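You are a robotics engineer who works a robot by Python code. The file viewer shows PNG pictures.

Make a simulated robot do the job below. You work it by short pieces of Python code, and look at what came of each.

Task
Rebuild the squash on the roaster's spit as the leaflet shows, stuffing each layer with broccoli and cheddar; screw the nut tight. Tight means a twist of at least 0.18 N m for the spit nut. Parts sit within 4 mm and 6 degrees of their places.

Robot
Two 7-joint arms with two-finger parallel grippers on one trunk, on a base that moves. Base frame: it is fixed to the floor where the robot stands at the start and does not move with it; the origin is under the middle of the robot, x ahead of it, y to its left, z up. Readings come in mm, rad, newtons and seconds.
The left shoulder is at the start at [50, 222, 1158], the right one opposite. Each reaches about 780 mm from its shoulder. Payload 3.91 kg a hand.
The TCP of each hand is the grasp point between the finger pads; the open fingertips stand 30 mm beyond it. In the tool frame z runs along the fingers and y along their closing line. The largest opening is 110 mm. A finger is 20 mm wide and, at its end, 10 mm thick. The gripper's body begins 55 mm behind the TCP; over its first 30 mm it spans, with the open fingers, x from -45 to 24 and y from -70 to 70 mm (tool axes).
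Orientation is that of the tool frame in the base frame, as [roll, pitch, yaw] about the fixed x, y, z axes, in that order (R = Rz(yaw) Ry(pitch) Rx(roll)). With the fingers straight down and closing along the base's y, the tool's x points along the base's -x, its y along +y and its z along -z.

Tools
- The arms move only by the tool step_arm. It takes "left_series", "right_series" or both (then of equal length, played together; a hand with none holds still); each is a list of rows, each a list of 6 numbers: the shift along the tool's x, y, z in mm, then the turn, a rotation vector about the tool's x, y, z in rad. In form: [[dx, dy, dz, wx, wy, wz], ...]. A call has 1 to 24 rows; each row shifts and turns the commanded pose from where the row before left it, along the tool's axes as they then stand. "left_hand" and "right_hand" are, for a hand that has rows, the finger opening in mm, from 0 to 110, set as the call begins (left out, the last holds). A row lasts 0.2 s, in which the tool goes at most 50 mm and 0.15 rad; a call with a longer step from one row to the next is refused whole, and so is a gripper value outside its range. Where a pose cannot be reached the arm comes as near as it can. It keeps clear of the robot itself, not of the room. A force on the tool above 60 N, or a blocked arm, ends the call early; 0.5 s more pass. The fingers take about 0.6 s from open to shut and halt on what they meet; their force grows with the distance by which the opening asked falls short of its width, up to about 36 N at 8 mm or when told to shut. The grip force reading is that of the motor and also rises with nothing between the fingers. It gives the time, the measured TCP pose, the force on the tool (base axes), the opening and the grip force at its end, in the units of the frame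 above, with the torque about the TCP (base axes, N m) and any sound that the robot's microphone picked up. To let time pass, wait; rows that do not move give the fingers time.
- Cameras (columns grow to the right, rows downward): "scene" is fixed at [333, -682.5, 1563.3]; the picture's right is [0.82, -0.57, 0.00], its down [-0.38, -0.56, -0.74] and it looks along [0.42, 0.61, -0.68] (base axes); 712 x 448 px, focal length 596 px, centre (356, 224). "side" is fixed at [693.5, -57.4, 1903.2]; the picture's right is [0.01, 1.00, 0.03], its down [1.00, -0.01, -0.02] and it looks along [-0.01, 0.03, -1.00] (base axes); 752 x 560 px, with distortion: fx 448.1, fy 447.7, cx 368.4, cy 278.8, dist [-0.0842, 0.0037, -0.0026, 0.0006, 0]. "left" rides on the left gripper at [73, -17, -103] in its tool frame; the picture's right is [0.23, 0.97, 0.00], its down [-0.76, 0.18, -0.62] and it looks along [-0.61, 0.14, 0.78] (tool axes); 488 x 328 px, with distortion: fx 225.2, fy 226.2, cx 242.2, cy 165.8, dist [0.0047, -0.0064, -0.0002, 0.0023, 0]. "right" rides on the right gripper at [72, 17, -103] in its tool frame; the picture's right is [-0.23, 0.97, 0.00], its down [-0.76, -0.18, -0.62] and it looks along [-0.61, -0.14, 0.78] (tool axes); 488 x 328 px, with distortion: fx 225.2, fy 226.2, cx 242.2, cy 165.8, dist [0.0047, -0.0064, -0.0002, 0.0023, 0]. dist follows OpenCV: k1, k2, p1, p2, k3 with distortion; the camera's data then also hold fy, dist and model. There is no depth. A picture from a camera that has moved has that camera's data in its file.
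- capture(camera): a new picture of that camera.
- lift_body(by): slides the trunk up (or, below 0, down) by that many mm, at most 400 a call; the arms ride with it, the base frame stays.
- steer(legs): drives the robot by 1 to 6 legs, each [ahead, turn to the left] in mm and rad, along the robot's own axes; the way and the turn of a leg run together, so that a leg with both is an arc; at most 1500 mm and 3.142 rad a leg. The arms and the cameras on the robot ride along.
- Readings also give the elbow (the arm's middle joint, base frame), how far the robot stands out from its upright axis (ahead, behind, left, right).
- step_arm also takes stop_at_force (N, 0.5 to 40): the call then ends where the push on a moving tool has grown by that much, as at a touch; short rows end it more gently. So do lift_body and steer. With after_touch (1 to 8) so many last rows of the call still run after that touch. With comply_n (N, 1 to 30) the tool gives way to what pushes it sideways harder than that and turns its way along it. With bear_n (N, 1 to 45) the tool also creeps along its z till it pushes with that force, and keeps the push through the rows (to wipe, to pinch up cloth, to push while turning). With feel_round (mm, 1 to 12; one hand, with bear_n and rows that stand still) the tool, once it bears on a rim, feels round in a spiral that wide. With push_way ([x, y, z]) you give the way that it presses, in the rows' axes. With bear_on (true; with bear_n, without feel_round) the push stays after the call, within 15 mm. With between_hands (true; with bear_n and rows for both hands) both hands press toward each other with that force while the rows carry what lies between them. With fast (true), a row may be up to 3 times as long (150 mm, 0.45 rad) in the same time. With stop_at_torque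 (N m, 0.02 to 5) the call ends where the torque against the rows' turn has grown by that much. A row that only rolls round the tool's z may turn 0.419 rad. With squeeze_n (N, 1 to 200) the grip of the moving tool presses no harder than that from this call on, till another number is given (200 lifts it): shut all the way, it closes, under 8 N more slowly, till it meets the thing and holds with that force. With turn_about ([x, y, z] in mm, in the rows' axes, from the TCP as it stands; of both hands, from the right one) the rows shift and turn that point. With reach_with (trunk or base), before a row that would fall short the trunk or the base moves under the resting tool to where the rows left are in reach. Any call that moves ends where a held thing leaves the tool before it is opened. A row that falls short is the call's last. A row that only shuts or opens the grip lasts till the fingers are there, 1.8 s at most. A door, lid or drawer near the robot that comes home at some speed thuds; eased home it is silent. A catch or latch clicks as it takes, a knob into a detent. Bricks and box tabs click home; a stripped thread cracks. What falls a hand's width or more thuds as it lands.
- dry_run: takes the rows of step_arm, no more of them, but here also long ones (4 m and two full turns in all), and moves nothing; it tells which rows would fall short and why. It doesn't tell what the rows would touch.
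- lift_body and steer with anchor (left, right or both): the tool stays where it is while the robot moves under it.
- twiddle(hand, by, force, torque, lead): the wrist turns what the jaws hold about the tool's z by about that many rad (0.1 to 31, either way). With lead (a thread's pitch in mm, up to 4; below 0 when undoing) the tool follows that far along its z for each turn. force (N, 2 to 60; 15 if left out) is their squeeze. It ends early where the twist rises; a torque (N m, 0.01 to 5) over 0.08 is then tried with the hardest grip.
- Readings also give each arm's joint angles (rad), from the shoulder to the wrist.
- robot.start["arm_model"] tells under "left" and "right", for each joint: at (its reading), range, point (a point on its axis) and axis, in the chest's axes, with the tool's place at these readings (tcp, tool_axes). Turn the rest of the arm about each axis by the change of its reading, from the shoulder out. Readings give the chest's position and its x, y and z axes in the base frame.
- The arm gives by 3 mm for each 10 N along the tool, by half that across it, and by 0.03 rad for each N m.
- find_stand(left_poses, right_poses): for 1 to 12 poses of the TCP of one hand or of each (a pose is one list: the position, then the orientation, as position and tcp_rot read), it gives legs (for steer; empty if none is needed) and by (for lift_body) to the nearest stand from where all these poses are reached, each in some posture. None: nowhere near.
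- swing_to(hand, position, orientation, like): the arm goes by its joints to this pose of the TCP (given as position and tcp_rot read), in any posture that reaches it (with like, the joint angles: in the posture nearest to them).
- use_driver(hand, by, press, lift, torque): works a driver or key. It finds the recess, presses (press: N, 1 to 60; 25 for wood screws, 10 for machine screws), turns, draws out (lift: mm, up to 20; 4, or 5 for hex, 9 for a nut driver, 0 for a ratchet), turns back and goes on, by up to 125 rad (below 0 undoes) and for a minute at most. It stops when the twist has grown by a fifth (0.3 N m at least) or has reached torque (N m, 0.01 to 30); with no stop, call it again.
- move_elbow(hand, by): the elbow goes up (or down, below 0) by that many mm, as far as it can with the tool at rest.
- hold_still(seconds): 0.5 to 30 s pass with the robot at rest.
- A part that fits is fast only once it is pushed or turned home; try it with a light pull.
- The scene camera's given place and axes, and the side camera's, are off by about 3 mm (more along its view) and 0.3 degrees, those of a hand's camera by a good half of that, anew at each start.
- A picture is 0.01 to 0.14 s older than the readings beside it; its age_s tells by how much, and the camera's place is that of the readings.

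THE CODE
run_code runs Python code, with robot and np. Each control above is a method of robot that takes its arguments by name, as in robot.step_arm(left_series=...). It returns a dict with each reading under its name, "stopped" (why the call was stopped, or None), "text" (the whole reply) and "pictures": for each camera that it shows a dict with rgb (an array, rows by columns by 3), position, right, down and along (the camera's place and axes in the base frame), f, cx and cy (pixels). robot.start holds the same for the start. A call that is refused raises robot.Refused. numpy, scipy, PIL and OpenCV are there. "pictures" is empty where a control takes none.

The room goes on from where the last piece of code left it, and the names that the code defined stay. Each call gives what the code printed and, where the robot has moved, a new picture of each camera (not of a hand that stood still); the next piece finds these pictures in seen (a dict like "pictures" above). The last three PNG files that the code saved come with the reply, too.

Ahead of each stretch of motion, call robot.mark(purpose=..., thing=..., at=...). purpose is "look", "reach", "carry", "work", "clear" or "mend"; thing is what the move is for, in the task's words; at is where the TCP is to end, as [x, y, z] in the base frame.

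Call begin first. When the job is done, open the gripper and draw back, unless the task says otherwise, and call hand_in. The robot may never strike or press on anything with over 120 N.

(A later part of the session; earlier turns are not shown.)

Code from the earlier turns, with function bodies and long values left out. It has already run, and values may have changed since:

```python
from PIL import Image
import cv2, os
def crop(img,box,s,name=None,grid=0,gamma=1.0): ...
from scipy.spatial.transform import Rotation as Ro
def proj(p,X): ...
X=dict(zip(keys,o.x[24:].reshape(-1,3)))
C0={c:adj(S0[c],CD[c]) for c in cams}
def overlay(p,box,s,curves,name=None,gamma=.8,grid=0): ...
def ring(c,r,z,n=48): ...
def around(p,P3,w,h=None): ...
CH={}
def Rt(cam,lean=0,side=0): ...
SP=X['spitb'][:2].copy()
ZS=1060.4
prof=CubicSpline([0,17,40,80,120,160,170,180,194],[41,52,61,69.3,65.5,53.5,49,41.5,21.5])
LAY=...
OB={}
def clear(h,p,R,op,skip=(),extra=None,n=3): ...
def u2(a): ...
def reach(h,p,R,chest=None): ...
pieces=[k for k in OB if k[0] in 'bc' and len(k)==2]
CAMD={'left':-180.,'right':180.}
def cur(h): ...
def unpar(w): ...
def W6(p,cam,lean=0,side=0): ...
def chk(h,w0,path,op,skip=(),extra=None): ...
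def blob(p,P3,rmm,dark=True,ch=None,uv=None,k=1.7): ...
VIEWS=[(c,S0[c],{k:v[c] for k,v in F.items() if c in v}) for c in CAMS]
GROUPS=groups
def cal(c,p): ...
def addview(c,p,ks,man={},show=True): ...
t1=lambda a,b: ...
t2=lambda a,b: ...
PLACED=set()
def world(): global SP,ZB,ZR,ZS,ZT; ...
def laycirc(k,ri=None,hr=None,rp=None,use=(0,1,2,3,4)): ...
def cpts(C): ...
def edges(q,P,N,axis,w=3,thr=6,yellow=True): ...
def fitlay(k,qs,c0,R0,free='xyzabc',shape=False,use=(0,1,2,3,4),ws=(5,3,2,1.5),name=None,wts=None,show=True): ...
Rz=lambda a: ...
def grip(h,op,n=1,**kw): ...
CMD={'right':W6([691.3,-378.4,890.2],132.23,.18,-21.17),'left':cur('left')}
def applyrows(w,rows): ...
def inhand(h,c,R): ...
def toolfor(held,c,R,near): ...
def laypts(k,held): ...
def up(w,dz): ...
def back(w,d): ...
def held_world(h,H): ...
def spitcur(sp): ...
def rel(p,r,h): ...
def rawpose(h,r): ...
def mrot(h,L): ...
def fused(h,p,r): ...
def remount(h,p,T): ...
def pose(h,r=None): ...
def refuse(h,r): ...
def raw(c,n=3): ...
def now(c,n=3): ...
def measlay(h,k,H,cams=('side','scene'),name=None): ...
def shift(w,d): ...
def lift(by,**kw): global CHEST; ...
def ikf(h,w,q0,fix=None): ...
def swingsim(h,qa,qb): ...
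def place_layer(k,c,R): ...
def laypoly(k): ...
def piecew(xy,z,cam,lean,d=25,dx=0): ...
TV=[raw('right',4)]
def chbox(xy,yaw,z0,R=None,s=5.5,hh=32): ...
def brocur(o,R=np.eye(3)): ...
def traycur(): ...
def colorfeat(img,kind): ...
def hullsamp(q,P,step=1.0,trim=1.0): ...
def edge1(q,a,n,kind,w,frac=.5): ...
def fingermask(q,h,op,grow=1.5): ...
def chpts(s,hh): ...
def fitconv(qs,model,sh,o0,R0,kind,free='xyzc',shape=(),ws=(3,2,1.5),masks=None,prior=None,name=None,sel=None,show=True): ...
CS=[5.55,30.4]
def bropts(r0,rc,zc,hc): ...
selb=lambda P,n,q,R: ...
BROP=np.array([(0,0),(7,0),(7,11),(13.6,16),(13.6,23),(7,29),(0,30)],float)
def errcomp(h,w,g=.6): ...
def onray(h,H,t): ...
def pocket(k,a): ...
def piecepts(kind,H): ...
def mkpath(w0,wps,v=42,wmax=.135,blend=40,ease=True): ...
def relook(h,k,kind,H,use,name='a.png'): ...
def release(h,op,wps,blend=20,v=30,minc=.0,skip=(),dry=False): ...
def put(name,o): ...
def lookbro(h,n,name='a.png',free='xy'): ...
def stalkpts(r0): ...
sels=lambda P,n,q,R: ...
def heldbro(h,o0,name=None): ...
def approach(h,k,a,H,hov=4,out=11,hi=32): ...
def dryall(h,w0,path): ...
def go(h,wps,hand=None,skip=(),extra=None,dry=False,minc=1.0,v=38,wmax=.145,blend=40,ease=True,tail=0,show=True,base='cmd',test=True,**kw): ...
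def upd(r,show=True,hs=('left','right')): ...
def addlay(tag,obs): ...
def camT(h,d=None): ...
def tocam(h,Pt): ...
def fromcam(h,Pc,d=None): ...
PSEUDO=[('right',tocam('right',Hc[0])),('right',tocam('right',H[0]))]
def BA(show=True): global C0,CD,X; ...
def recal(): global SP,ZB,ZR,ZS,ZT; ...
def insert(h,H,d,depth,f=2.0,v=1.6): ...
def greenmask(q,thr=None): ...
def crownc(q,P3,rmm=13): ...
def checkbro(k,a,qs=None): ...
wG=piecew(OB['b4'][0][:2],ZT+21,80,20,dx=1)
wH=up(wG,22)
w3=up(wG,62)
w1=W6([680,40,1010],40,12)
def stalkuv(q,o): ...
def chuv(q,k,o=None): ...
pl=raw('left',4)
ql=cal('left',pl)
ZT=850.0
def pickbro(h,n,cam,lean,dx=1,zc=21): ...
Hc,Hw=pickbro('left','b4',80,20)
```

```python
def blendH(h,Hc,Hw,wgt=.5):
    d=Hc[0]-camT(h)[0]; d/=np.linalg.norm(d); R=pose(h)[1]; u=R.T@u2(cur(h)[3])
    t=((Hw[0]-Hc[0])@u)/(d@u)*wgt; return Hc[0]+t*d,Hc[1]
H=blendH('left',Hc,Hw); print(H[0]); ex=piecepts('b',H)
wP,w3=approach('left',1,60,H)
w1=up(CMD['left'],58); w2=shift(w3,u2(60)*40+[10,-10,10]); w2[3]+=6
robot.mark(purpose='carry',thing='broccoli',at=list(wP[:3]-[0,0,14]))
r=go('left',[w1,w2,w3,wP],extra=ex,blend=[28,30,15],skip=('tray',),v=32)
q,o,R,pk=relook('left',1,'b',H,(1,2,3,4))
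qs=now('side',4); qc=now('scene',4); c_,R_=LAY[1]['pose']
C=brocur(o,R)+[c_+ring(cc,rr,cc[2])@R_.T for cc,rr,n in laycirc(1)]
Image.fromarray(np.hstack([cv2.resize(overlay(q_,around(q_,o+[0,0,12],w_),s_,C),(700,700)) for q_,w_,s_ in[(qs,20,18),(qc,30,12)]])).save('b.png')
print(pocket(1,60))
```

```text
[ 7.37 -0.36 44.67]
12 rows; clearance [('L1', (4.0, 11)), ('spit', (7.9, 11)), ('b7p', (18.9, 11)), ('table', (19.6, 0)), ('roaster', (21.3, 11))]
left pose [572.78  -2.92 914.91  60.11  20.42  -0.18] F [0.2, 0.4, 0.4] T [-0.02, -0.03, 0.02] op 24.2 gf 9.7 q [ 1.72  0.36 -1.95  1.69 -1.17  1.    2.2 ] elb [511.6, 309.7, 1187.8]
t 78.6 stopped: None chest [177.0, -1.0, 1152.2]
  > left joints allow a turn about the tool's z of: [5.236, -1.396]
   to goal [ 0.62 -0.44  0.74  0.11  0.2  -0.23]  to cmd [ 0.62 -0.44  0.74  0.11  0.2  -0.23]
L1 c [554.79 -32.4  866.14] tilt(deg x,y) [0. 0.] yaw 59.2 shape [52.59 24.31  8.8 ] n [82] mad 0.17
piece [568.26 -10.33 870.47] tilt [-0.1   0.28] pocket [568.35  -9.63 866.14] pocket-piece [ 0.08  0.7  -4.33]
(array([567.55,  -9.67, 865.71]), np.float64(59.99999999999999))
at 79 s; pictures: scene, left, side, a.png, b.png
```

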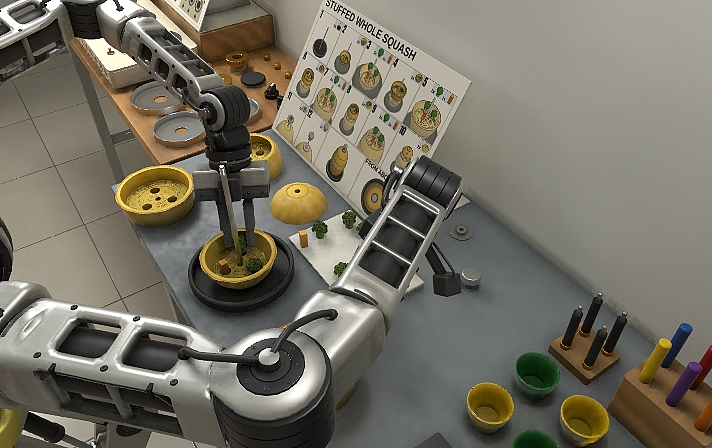

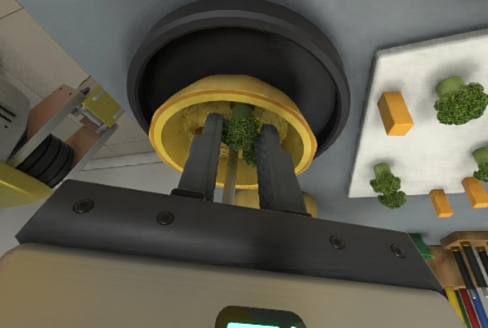

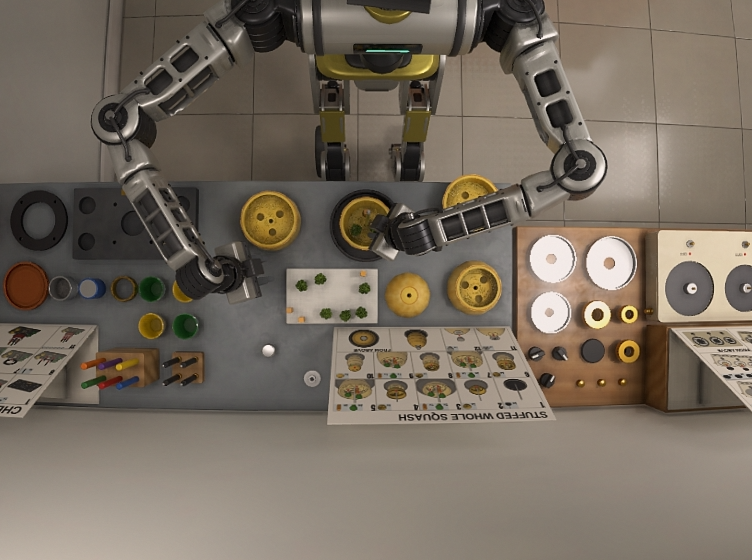

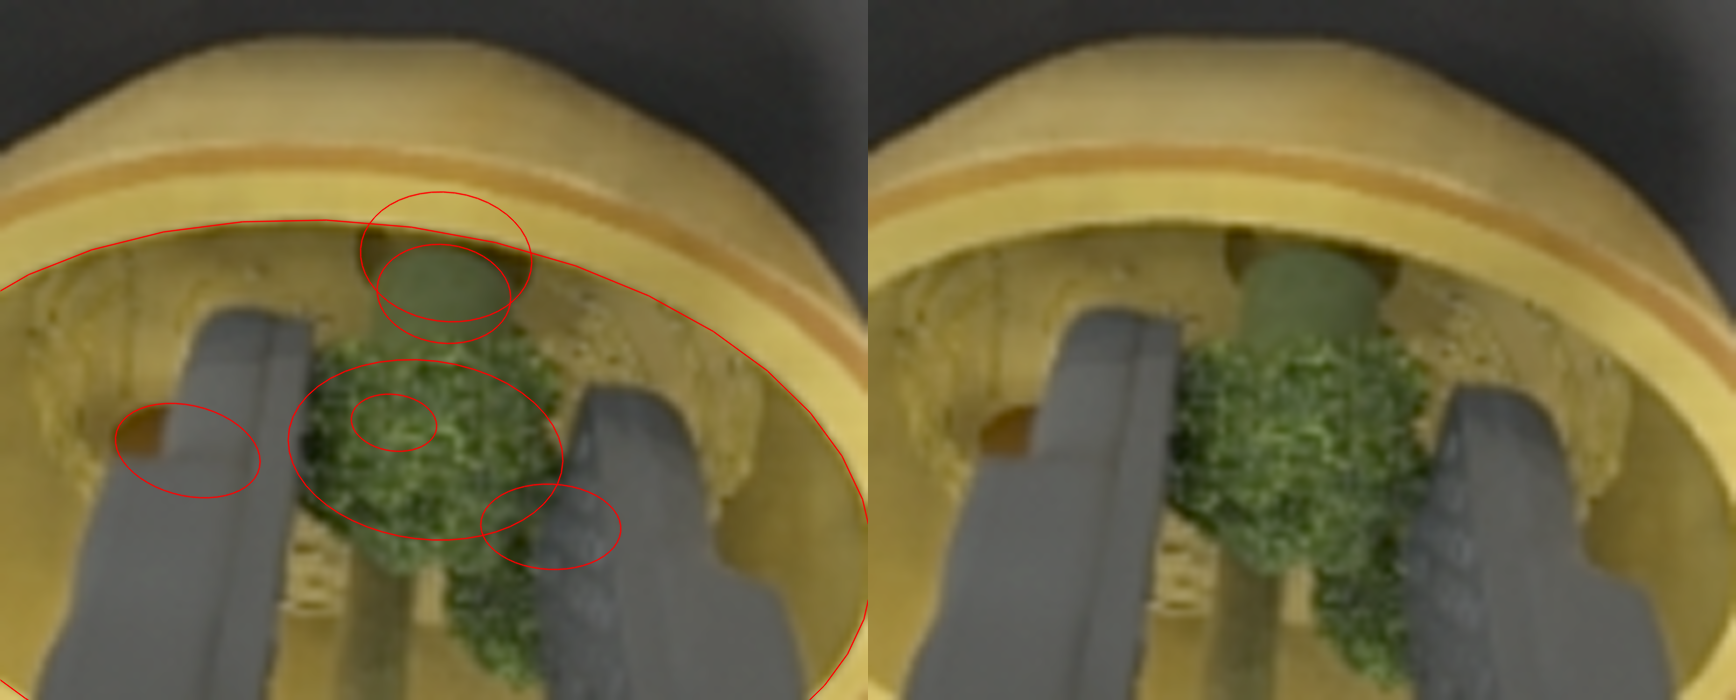

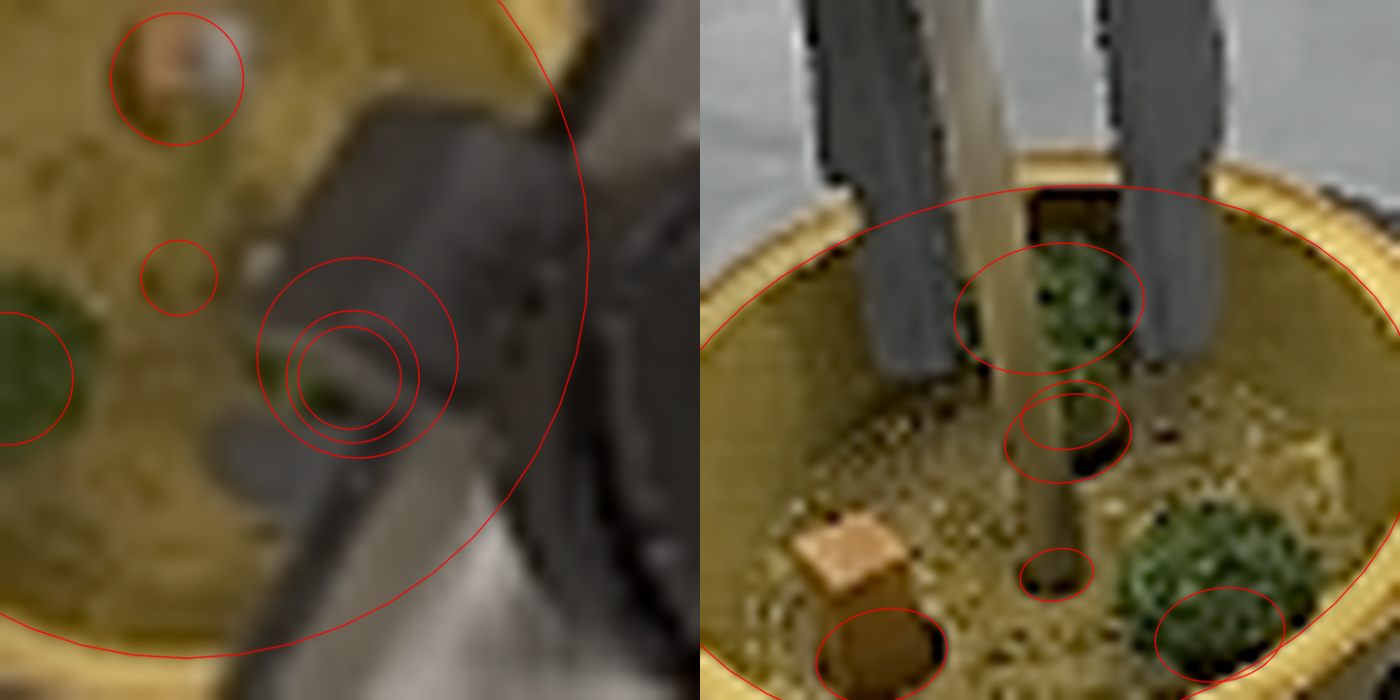

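```python
d=pk-o; d[:2]=.6*d[:2]+.4*(pocket(1,60)[0]-o)[:2]
r=insert('left',H,d,12)
o,R=held_world('left',H); print(o,o-pk)
```

```text
left pose [571.93  -2.86 900.22  60.16  20.38  -0.17] F [-0.5, -0.6, -0.1] T [0.0, -0.01, -0.02] op 24.2 gf 9.8 q [ 1.69  0.35 -1.96  1.69 -1.19  0.98  2.2 ] elb [511.3, 312.5, 1179.8]
t 81.3 stopped: stopped in row 11 (left hand): the force on the tool changed by as much as was asked; the commanded pose now lies on the row's line, as far along as the tool got chest [177.0, -1.1, 1152.2]
  > left joints allow a turn about the tool's z of: [5.236, -1.396]
  > stopped in row 11 (left hand): the force on the tool changed by as much as was asked; the commanded pose now lies on the row's line, as far along as the tool got
[567.43 -10.25 855.78] [ -0.92  -0.62 -10.36]
at 81 s; pictures: scene, left, side
```

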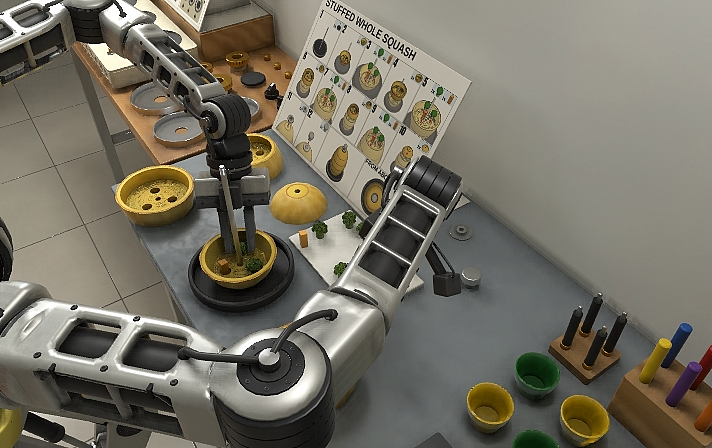

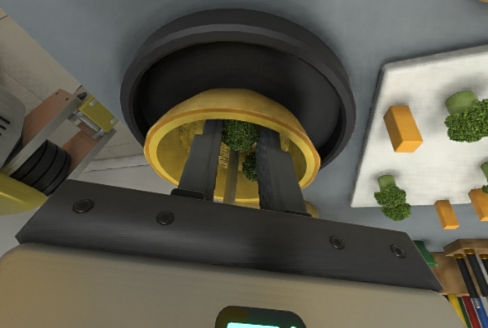

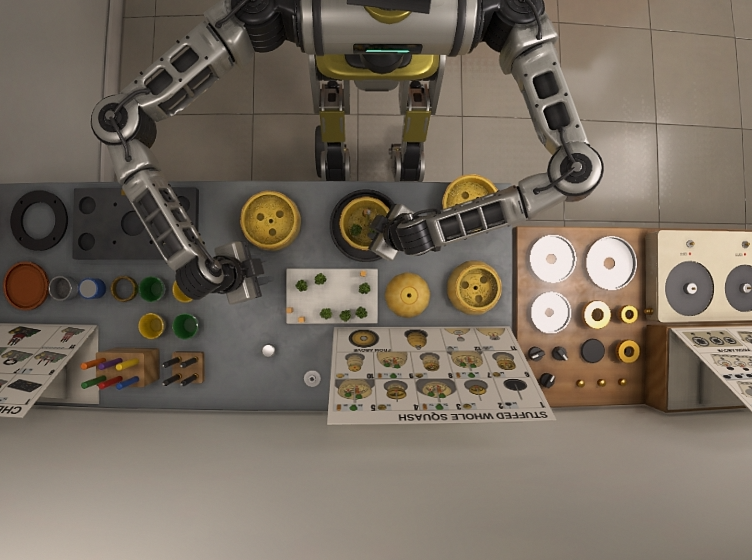

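```python
put('b4',o)
w1=back(CMD['left'],48)
robot.mark(purpose='clear',thing='broccoli',at=list(w1[:3]))
r=release('left',30.5,[w1],minc=-.5)
pl=raw('left',3)
def laygrip(k,c,zrim,rho,cam,slope,lean=0,depth=18):
    R=Rt(cam); side=slope*np.sign(R[:,1]@u2(rho)); R=Rt(cam,lean,side)
    rtop=(LAY[k]['ri']+float(prof(40*k)))/2
    mid=np.r_[c[:2],zrim-depth/2]+u2(rho)*(rtop-depth/2*np.tan(np.radians(slope)))
    return W6(mid-R[:,2]*(30-depth/2/np.cos(np.radians(lean))),cam,lean,side)
wG=laygrip(2,X['Bc'],X['Bc'][2]+LAY[2]['hr'],110,20,7,depth=19); print(X['Bc'],wG)
wH=back(wG,40); wA=back(wG,90); w2=W6([570,120,985],50,12,-2)
robot.mark(purpose='reach',thing='second squash layer',at=list(wG[:3]))
r=go('left',[w2,wA,wH],hand=24,blend=[50,30])
c2,R2,_=fitlay(2,[now('left',4)],X['Bc'],Rz(81.7),name='b.png')
qs=now('side',6); qc=now('scene',6)
cs,Rs,_=fitlay(1,[qs,qc],*LAY[1]['pose'],'xyzc',use=(1,2,3,4),ws=(2,1.5,1.5)); checkbro(1,60,qs); checkbro(1,-60,qs)
Image.fromarray(np.hstack([cv2.resize(crop(q_['rgb'],around(q_,np.r_[SP,880],w_),s_,gamma=.8),(600,600)) for q_,w_,s_ in[(qs,30,12),(qc,45,8),(cal('left',pl),90,4)]])).save('a.png')
```

```text
release clearance [('b4p', (1.5, 0)), ('L1', (2.7, 0)), ('spit', (11.1, 0)), ('b7p', (18.5, 0)), ('c2p', (40.4, 2))]
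left pose [579.49  11.6  946.31  60.15  20.42  -0.22] F [-0.1, 0.2, -0.6] T [-0.01, 0.0, 0.0] op 30.2 gf 0.0 q [ 1.77  0.41 -1.91  1.7  -1.12  1.07  2.17] elb [505.8, 325.8, 1200.1]
t 83.2 stopped: None chest [177.1, -1.1, 1152.2]
  > left joints allow a turn about the tool's z of: [5.236, -1.396]
[508.09 213.3  855.09] [485.34 275.78 891.    20.     0.    -7.  ]
13 rows; clearance [('L2', (21.6, 12)), ('L1', (27.8, 0)), ('spit', (33.2, 0)), ('b4p', (40.8, 0)), ('table', (57.7, 12))]
left pose [483.98 279.96 932.24  19.96   0.25  -6.84] F [0.2, -0.6, -0.4] T [-0.01, -0.02, -0.03] op 24.2 gf 0.1 q [ 1.91  1.43 -2.06  2.35 -1.61  1.31  1.25] elb [289.0, 514.3, 1164.8]
t 86.1 stopped: None chest [177.4, -0.7, 1153.1]
  > left joints allow a turn about the tool's z of: [4.189, -1.745]
   to goal [ 0.31 -0.4   1.54 -0.04  0.25  0.16]  to cmd [ 0.31 -0.4   1.54 -0.04  0.25  0.16]
L2 c [508.98 214.15 855.08] tilt(deg x,y) [-0.08 -0.28] yaw 81.9 shape [61.02 25.07  8.8 ] n [166] mad 0.15
L1 c [554.27 -32.6  865.75] tilt(deg x,y) [0. 0.] yaw 60.4 shape [52.59 24.31  8.8 ] n [105, 115] mad 0.15
crown [566.82 -10.49 875.71] r 13.7 off pocket [-0.73 -0.82] radial -1.0781614417340109
crown [567.32 -57.67 875.71] r 13.1 off pocket [-0.23 -2.1 ] radial 1.7054666636621438
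at 86 s; pictures: scene, left, side, b.png, a.png
```

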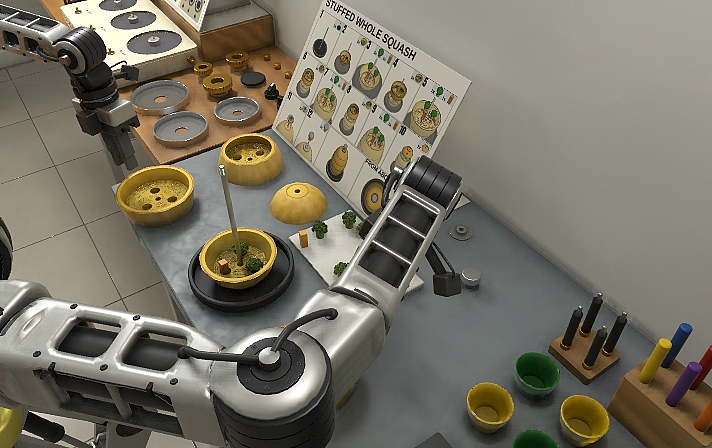

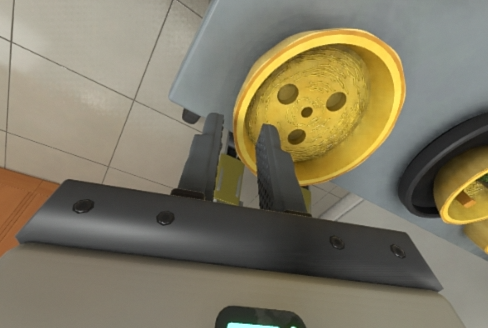

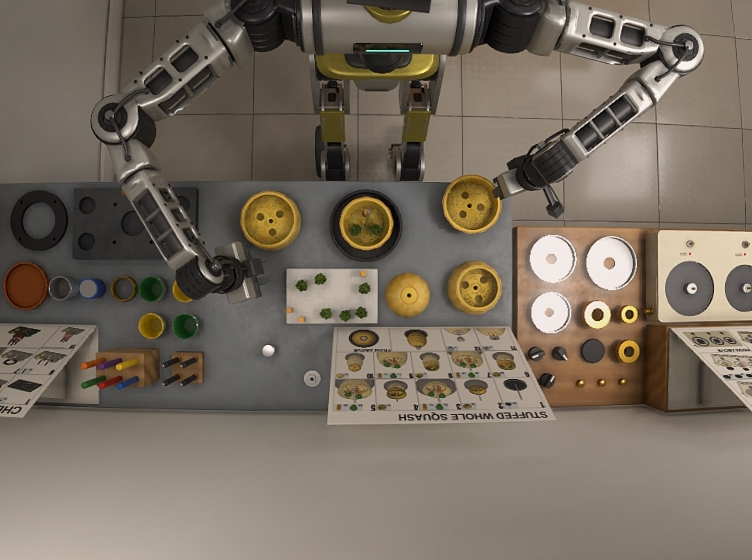

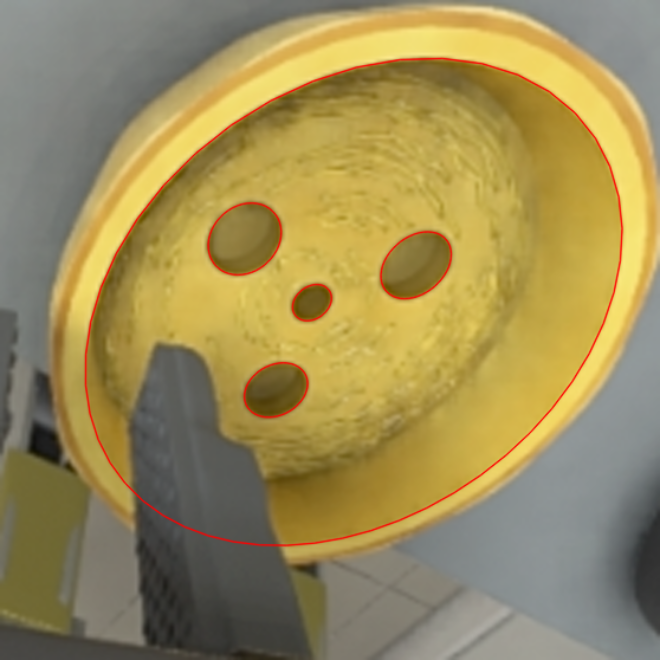

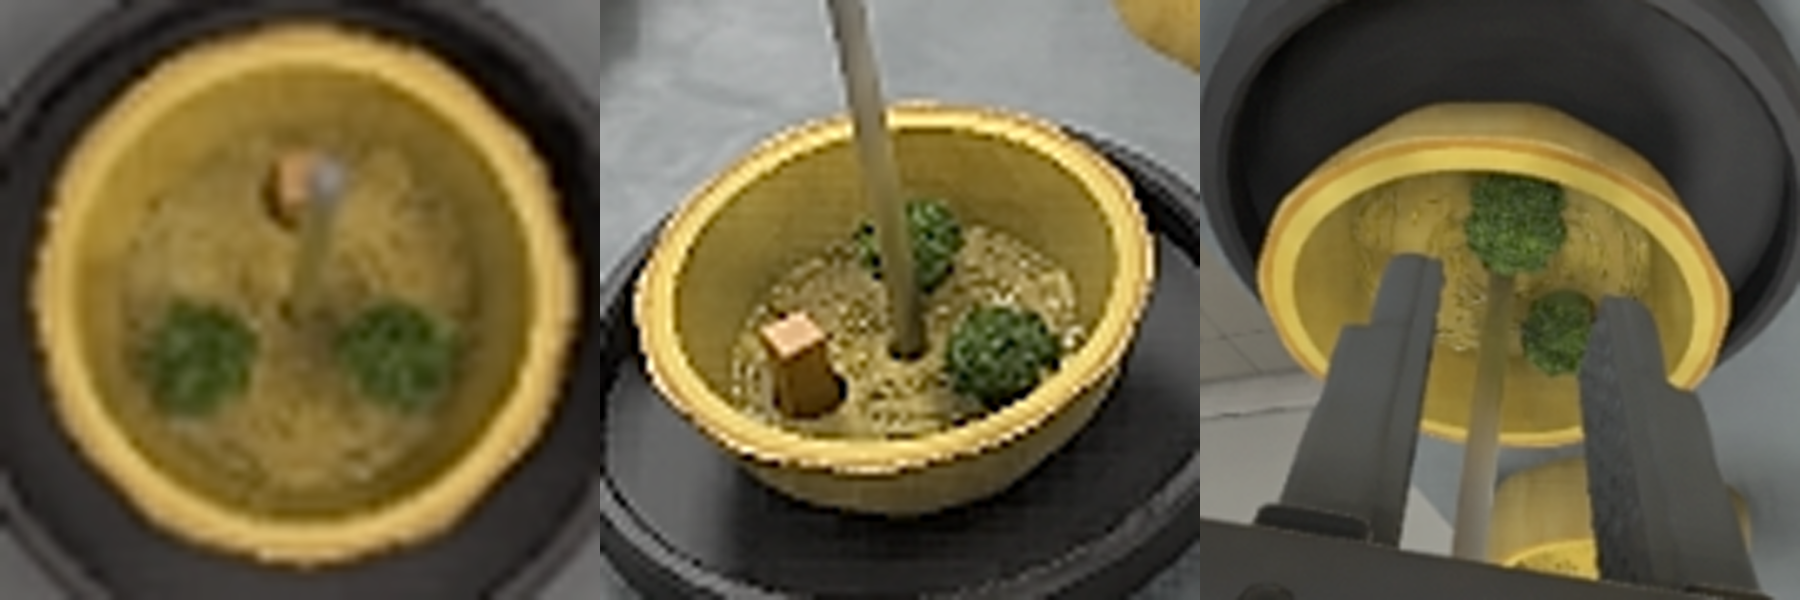

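```python
addview('left',raw('left',3),['Ba','Bb','Bc','Bd'])
wG=laygrip(2,c2,c2[2]+LAY[2]['hr'],110,20,7,depth=19)
r=go('left',[errcomp('left',wG)],v=14,skip=())
r=grip('left',0,squeeze_n=200)
cg,Rg,_=fitlay(2,[now('left')],c2,R2,name='a.png')
H=inhand('left',cg,Rg); print(H[0])
LAY[2]['fl']=15.
wT=toolfor(H,np.r_[X['spitt'][:2],ZS+15+9],Rz(60),0); print(wT)
w1=up(CMD['left'],80); w2=wT.copy(); w2[:2]+=(w1[:2]-wT[:2])*.5; w2[2]+=14; w2[3]+=6
ex=laypts(2,H)
go('left',[w1,w2,wT,up(wT,-185)],skip=('L2','table'),extra=ex,dry=True,blend=[60,60,1])
```

```text
left {'Ba': [-0.1, -1.1], 'Bb': [-0.0, -1.8], 'Bc': [-0.1, -1.3], 'Bd': [0.0, -1.5]}
6 rows; clearance [('L2', (5.1, 5)), ('table', (17.0, 5)), ('leaflet', (251.0, 5)), ('arm', (286.1, 5)), ('tray', (296.3, 5))]
left pose [486.78 278.84 891.3   19.96   0.19  -6.83] F [0.5, -1.1, 0.1] T [0.0, -0.02, 0.02] op 24.2 gf 0.1 q [ 1.79  1.38 -2.11  2.31 -1.72  1.19  1.28] elb [302.6, 511.3, 1160.3]
t 87.6 stopped: None chest [177.4, -0.6, 1153.1]
  > left joints allow a turn about the tool's z of: [4.189, -1.745]
   to goal [ 0.73  1.97  1.22 -0.04  0.19  0.17]  to cmd [ 0.73  1.97  1.22 -0.04  0.19  0.17]
left pose [486.27 277.68 892.9   19.85   0.12  -7.43] F [-0.1, -0.7, 1.6] T [-0.4, -0.18, -0.1] op 9.6 gf 35.5 q [ 1.79  1.39 -2.11  2.31 -1.72  1.18  1.27] elb [301.3, 510.9, 1158.9]
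t 88.2 stopped: None chest [177.2, -0.6, 1153.1]
  > left joints allow a turn about the tool's z of: [4.189, -1.745]
L2 c [508.77 216.23 856.74] tilt(deg x,y) [ 0.1  -0.56] yaw 82.8 shape [61.02 25.07  8.8 ] n [158] mad 0.16
[ 0.39 60.21 44.32]
[ 558.45   33.12 1121.75   -2.97    0.22   -7.99]
19 rows; clearance [('L1', (-2.6, 18)), ('c2p', (-0.9, 18)), ('b7p', (0.5, 18)), ('b4p', (0.8, 18)), ('spit', (5.4, 11))]
every row is in reach
at 88 s; pictures: scene, left, side, a.png
```

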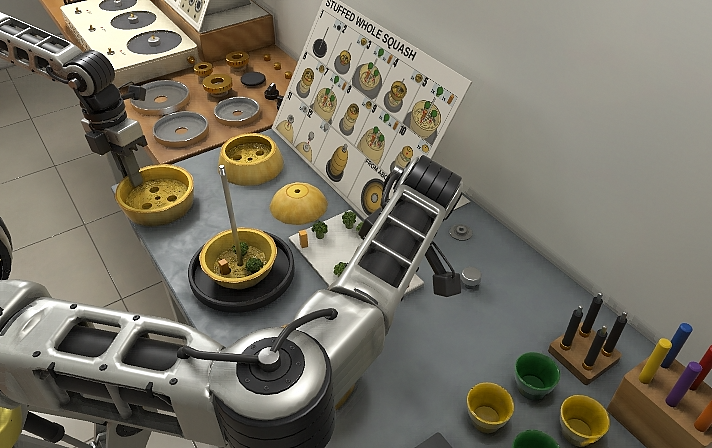

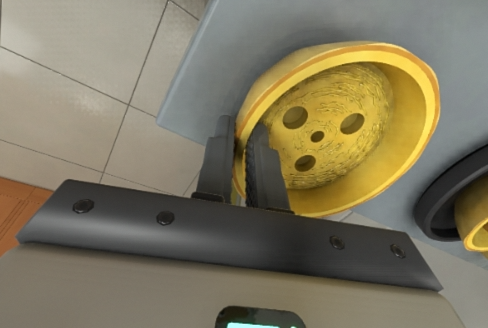

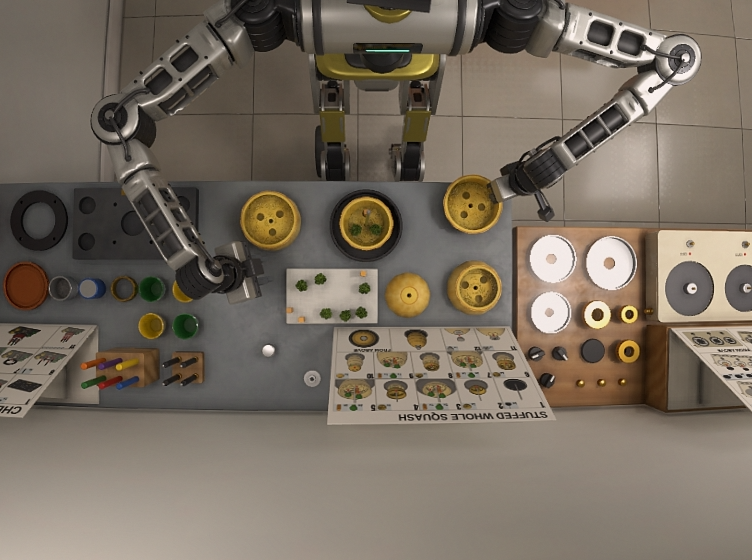

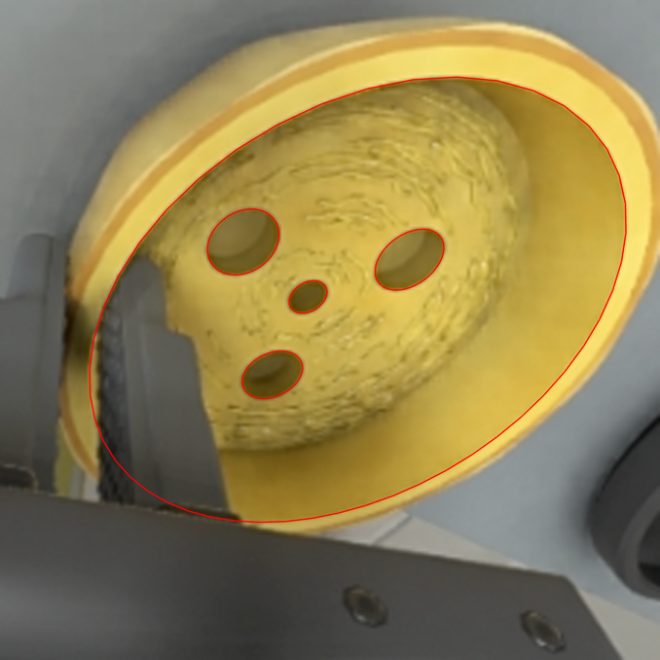

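```python
wT=up(wT,5); w2=up(w2,5)
robot.mark(purpose='carry',thing='second squash layer',at=list(wT[:3]-[0,0,186]))
r=go('left',[w1,w2,wT],skip=('L2','table'),extra=ex,blend=60,v=36)
c0,R0=held_world('left',H)
pl=raw('left',4); ps=raw('side',4); pc=raw('scene',4)
c,R,_=fitlay(2,[cal('left',pl)],c0,R0,ws=(7,5,3,2,1.5)); cs,Rs,_=fitlay(2,[cal('side',ps),cal('scene',pc)],c,R,'xyzc',ws=(2,2,1.5))
fitlay(2,[cal('left',pl),cal('side',ps),cal('scene',pc)],c,R,name='a.png'); print(X['spitt'])
```

```text
15 rows; clearance [('spit', (15.4, 13)), ('tray', (199.3, 0)), ('arm', (215.8, 14)), ('leaflet', (220.0, 0))]
left pose [ 558.76   30.85 1128.16   -2.97    0.44   -7.8 ] F [-0.1, 0.3, -3.5] T [0.19, 0.02, -0.01] op 9.4 gf 36.0 q [ 2.11  0.43 -1.68  1.74 -1.02  1.48  1.24] elb [467.8, 328.7, 1297.2]
t 91.6 stopped: None chest [177.0, 0.3, 1152.6]
  > left joints allow a turn about the tool's z of: [4.363, -2.443]
   to goal [ 0.31 -2.27  1.4  -0.    0.22  0.19]  to cmd [ 0.31 -2.27  1.4  -0.    0.22  0.19]
L2 c [ 555.82  -33.87 1088.28] tilt(deg x,y) [ 0.04 -3.89] yaw 60.2 shape [61.02 25.07  8.8 ] n [161] mad 0.13
L2 c [ 555.67  -34.22 1087.02] tilt(deg x,y) [ 0.04 -3.89] yaw 60.1 shape [61.02 25.07  8.8 ] n [158, 168] mad 0.16
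L2 c [ 555.51  -34.57 1087.44] tilt(deg x,y) [ 0.27 -3.54] yaw 60.1 shape [61.02 25.07  8.8 ] n [162, 158, 169] mad 0.15
[ 555.27  -32.58 1062.23]
at 92 s; pictures: scene, left, side, a.png
```

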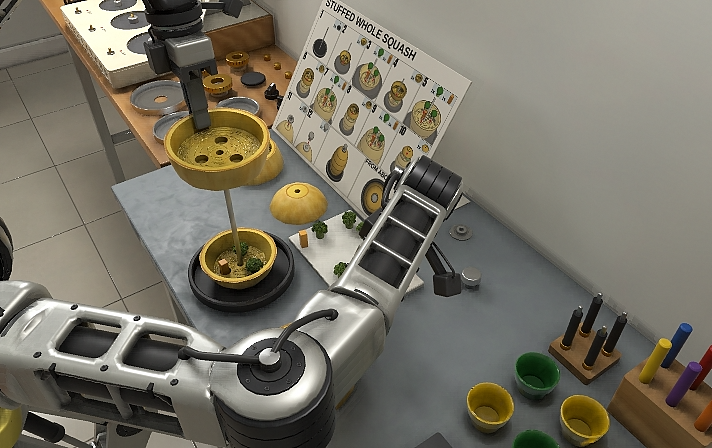

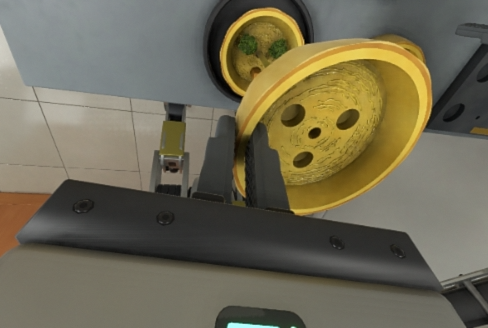

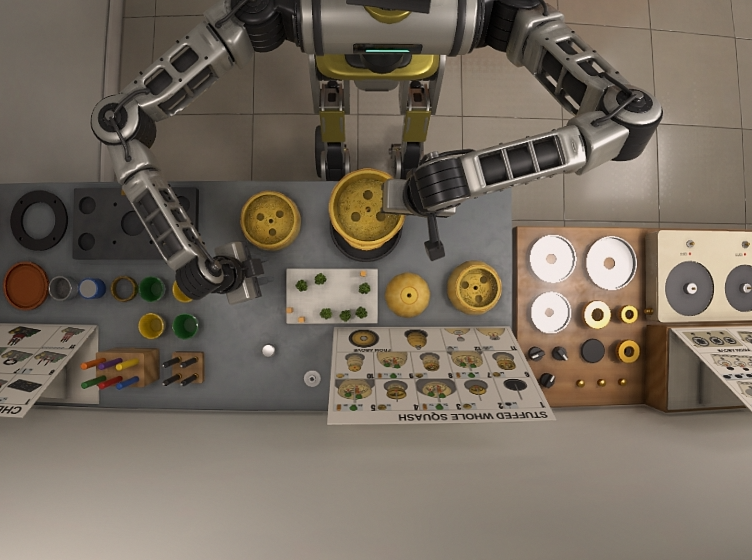

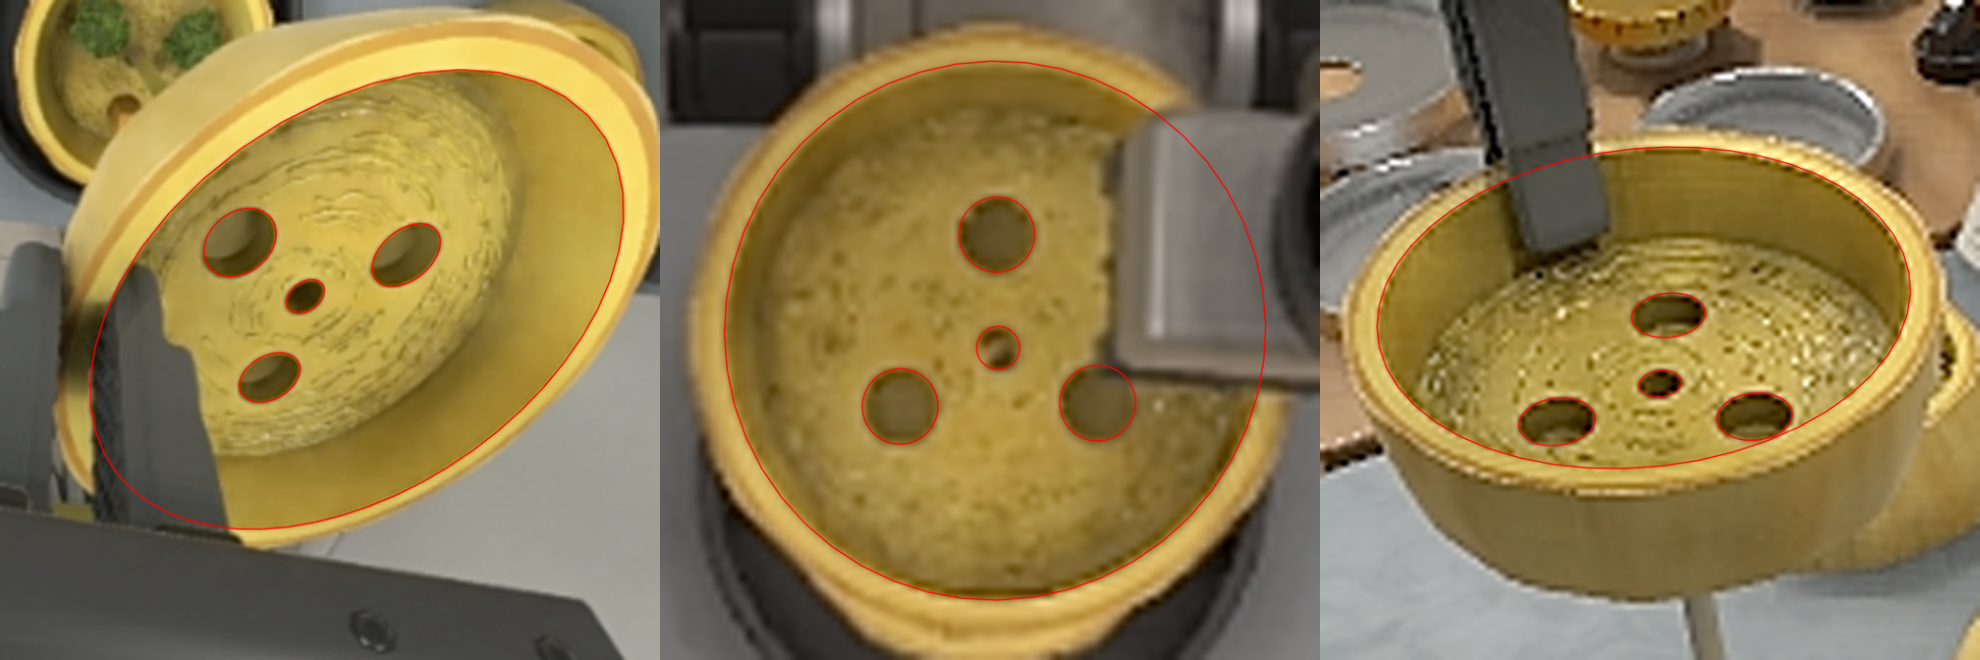

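```python
addlay('h2',[('left',pl,c,R),('side',ps,cs,Rs),('scene',pc,cs,Rs)])
PSEUDO.append(('left',tocam('left',Hc[0])))
recal()
c,R,_=fitlay(2,[cal('left',pl)],c,R); cs,Rs,_=fitlay(2,[cal('side',ps),cal('scene',pc)],c,R,'xyzabc',ws=(2,1.5))
Rm=Ro.from_matrix([R,R,Rs]).mean().as_matrix()
H=inhand('left',.3*c+.7*cs,Rm); ex=laypts(2,H)
wT=toolfor(H,np.r_[X['spitt'][:2],ZS+15+3.5],Rz(60),0); print(wT,X['spitt'])
r=go('left',[errcomp('left',wT,.9)],skip=('L2','table'),extra=ex,v=4,tail=1)
c,R,cs=measlay('left',2,H)
```

```text
scene [ 0.62 -1.39 -2.75] [-0.25 -0.05  0.22]
side [-1.59 -0.72  0.48] [-0.2   0.16 -0.16]
left [ 2.21 -0.52 -2.56] [-0.07 -0.07 -0.08]
right [ 0.95  1.43 -0.  ] [-0.13  0.1  -0.07]
rms 0.46415170669040046 view noise [0.6 1.  1.  0.6 0.2 1.  0.6 0.6 0.5 0.6 0.7 0.8]
world shift at tray [ 0.11 -0.04  0.04] at spit [ 0.15  0.11 -0.12] SP [555.41 -32.68] ZS 1062.458456003259 ZT 850.0355654979784
L2 c [ 555.63  -34.04 1088.26] tilt(deg x,y) [ 0.07 -3.9 ] yaw 60.1 shape [61.02 25.07  8.8 ] n [161] mad 0.13
L2 c [ 555.57  -34.4  1087.33] tilt(deg x,y) [ 0.31 -3.47] yaw 60.0 shape [61.02 25.07  8.8 ] n [158, 170] mad 0.14
[ 558.54   35.07 1117.15   -3.18    0.09  -11.55] [ 555.28  -32.59 1062.46]
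5 rows; clearance [('spit', (5.0, 3)), ('arm', (211.4, 3)), ('tray', (217.8, 3)), ('leaflet', (262.2, 3))]
left pose [ 559.66   36.48 1117.49   -3.32    0.12  -11.77] F [0.7, 0.5, -3.1] T [0.2, -0.02, 0.02] op 9.4 gf 36.0 q [ 2.08  0.49 -1.67  1.8  -1.03  1.42  1.23] elb [467.1, 346.0, 1282.1]
t 92.8 stopped: None chest [177.1, 0.4, 1152.6]
  > left joints allow a turn about the tool's z of: [4.363, -2.443]
   to goal [ 1.41 -0.39  1.6  -0.14  0.03 -0.22]  to cmd [ 1.41 -0.39  1.6  -0.14  0.03 -0.22]
L2 c [ 556.23  -31.03 1082.16] tilt(deg x,y) [-0.03  0.07] yaw 59.9 shape [61.02 25.07  8.8 ] n [161] mad 0.13
L2 c [ 555.48  -31.39 1080.71] tilt(deg x,y) [-0.03  0.07] yaw 59.7 shape [61.02 25.07  8.8 ] n [163, 166] mad 0.16
at 93 s; pictures: scene, left, side
```

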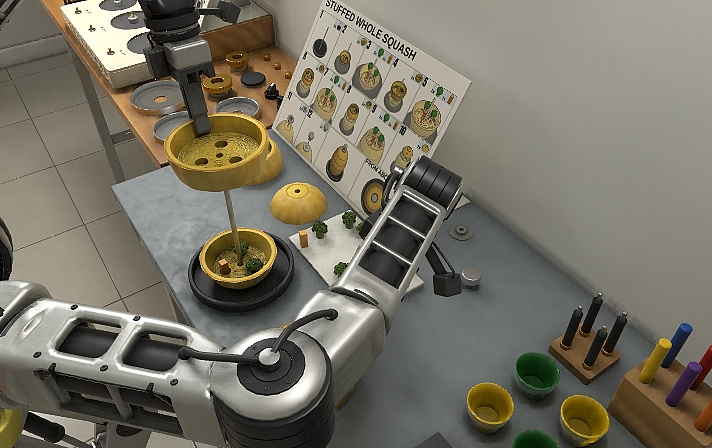

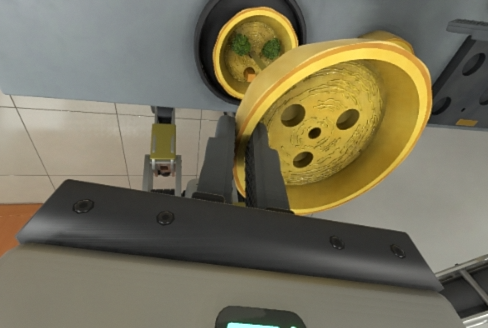

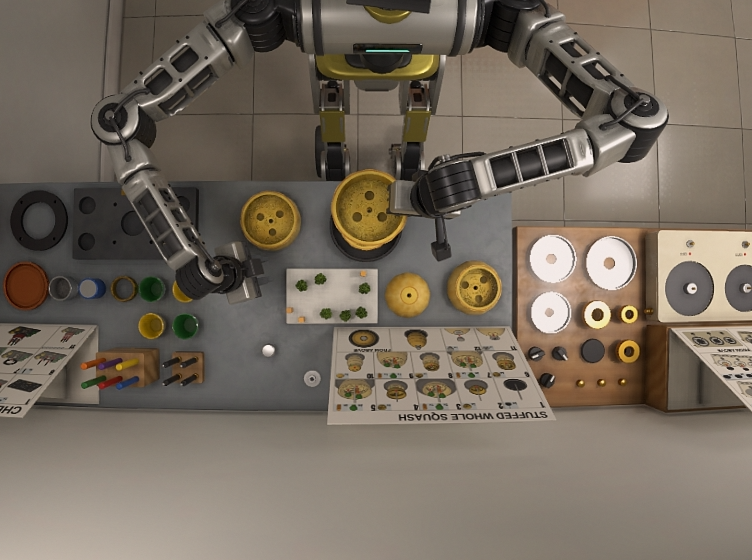

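```python
d=X['spitt'][:2]-(.25*c+.75*cs)[:2]; print(d)
w1=shift(CMD['left'],[d[0],d[1],-1]); w2=up(w1,-23)
r=go('left',[w1,w2],skip=('L2','table'),v=2.2,blend=.5,stop_at_force=2.5)
c,R,cs=measlay('left',2,H,name='a.png')
```

```text
[-0.38 -1.29]
12 rows; clearance [('arm', (189.3, 11)), ('tray', (231.5, 11)), ('leaflet', (273.3, 11))]
left pose [ 558.66   34.81 1092.49   -3.38    0.17  -11.67] F [-1.1, -0.1, -3.1] T [0.21, 0.01, 0.02] op 9.4 gf 36.8 q [ 2.04  0.5  -1.7   1.84 -1.08  1.37  1.25] elb [470.6, 347.5, 1272.3]
t 95.5 stopped: None chest [177.0, 0.5, 1152.6]
  > left joints allow a turn about the tool's z of: [4.363, -2.443]
   to goal [ 0.78 -0.77  0.6  -0.2   0.08 -0.12]  to cmd [ 0.78 -0.77  0.6  -0.2   0.08 -0.12]
L2 c [ 555.16  -32.57 1057.07] tilt(deg x,y) [-0.03 -0.05] yaw 59.8 shape [61.02 25.07  8.8 ] n [156] mad 0.14
L2 c [ 554.34  -32.18 1056.26] tilt(deg x,y) [-0.03 -0.05] yaw 59.7 shape [61.02 25.07  8.8 ] n [164, 161] mad 0.18
at 96 s; pictures: scene, left, side, a.png
```

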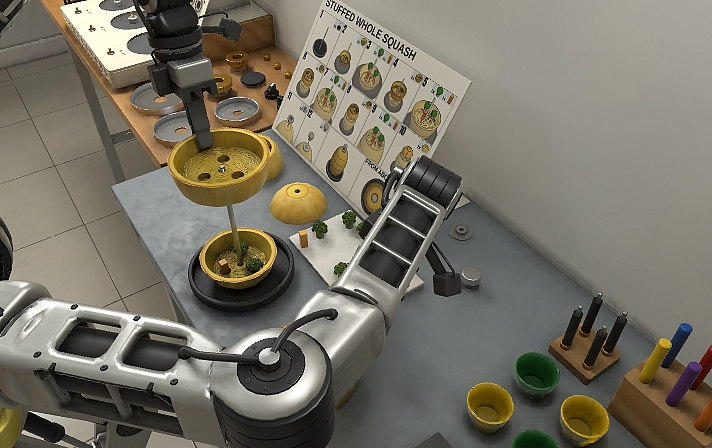

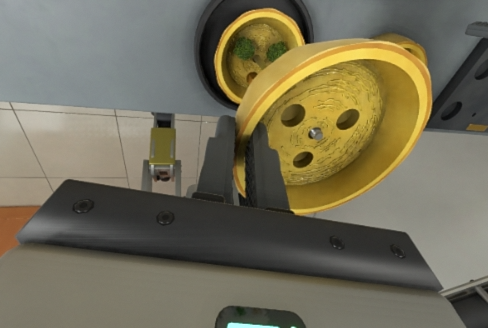

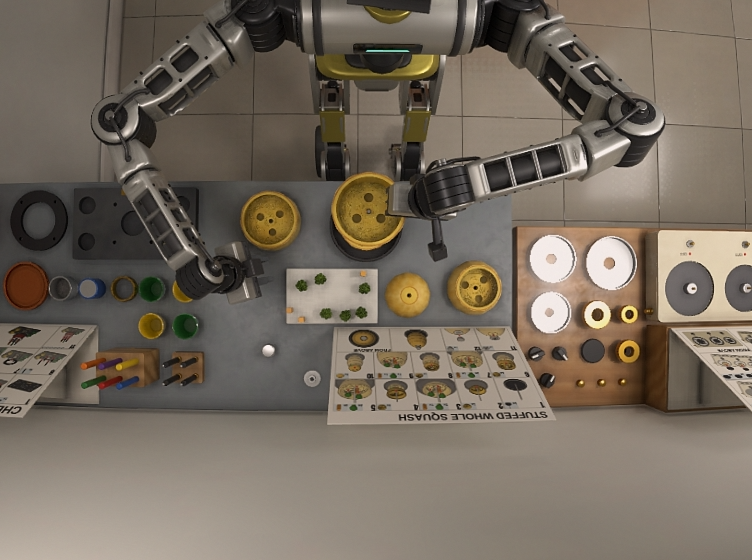

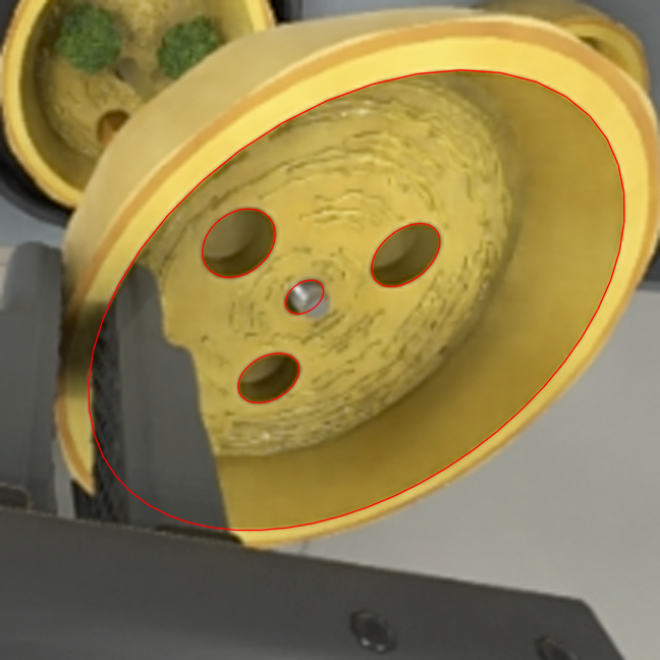

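```python
w2=shift(CMD['left'],[.4,0,-145])
r=go('left',[w2],skip=('L2','table'),v=9,comply_n=2)
c,R,cs=measlay('left',2,H)
d=X['spitb'][:2]-(.3*c+.7*cs)[:2]
w2=shift(CMD['left'],[*np.clip(d*.6,-1,1),-11])
r=go('left',[w2],skip=('L2','table'),v=1.5,ease=False,stop_at_force=3.5)
c,R,cs=measlay('left',2,H)
```

```text
18 rows; clearance [('spit', (20.8, 11)), ('L1', (27.3, 17)), ('b4p', (39.9, 17)), ('arm', (74.5, 17)), ('tray', (113.2, 17))]
left pose [558.02  36.37 947.18  -3.31   0.12 -11.72] F [0.2, -0.9, -2.6] T [0.14, 0.03, -0.03] op 9.4 gf 35.7 q [ 1.79  0.49 -1.89  1.93 -1.4   1.11  1.32] elb [493.5, 347.6, 1205.9]
t 99.5 stopped: None chest [177.0, 0.4, 1152.6]
  > left joints allow a turn about the tool's z of: [4.363, -2.094]
   to goal [-0.26  0.79  0.29 -0.13  0.03 -0.17]  to cmd [-0.26  0.79  0.29 -0.13  0.03 -0.17]
L2 c [554.63 -31.03 911.81] tilt(deg x,y) [-0.07 -0.04] yaw 59.9 shape [61.02 25.07  8.8 ] n [151] mad 0.14
L2 c [554.34 -31.88 910.84] tilt(deg x,y) [-0.07 -0.04] yaw 59.8 shape [61.02 25.07  8.8 ] n [150, 163] mad 0.14
8 rows; clearance [('L1', (16.5, 7)), ('spit', (20.1, 7)), ('b4p', (30.1, 7)), ('arm', (67.9, 7)), ('tray', (106.0, 7))]
left pose [557.46  35.19 941.39  -3.33   0.12 -11.76] F [0.2, -0.1, -3.3] T [0.19, -0.04, -0.02] op 9.4 gf 35.6 q [ 1.78  0.48 -1.89  1.93 -1.42  1.1   1.33] elb [494.1, 344.4, 1202.6]
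t 101.4 stopped: stopped in row 7 (left hand): the force on the tool changed by as much as was asked; the commanded pose now lies on the row's line, as far along as the tool got chest [176.9, 0.4, 1152.6]
  > left joints allow a turn about the tool's z of: [4.189, -2.094]
  > stopped in row 7 (left hand): the force on the tool changed by as much as was asked; the commanded pose now lies on the row's line, as far along as the tool got
STOPPED stopped in row 7 (left hand): the force on the tool changed by as much as was asked; the commanded pose now lies on the row's line, as far along as the tool got
   to goal [-1.49  0.31  5.5  -0.15  0.03 -0.21]  to cmd [0. 0. 0. 0. 0. 0.]
L2 c [554.07 -32.21 906.1 ] tilt(deg x,y) [-0.12  0.02] yaw 59.9 shape [61.02 25.07  8.8 ] n [151] mad 0.15
L2 c [554.29 -32.09 905.31] tilt(deg x,y) [-0.12  0.02] yaw 59.7 shape [61.02 25.07  8.8 ] n [147, 157] mad 0.15
at 101 s; pictures: scene, left, side
```

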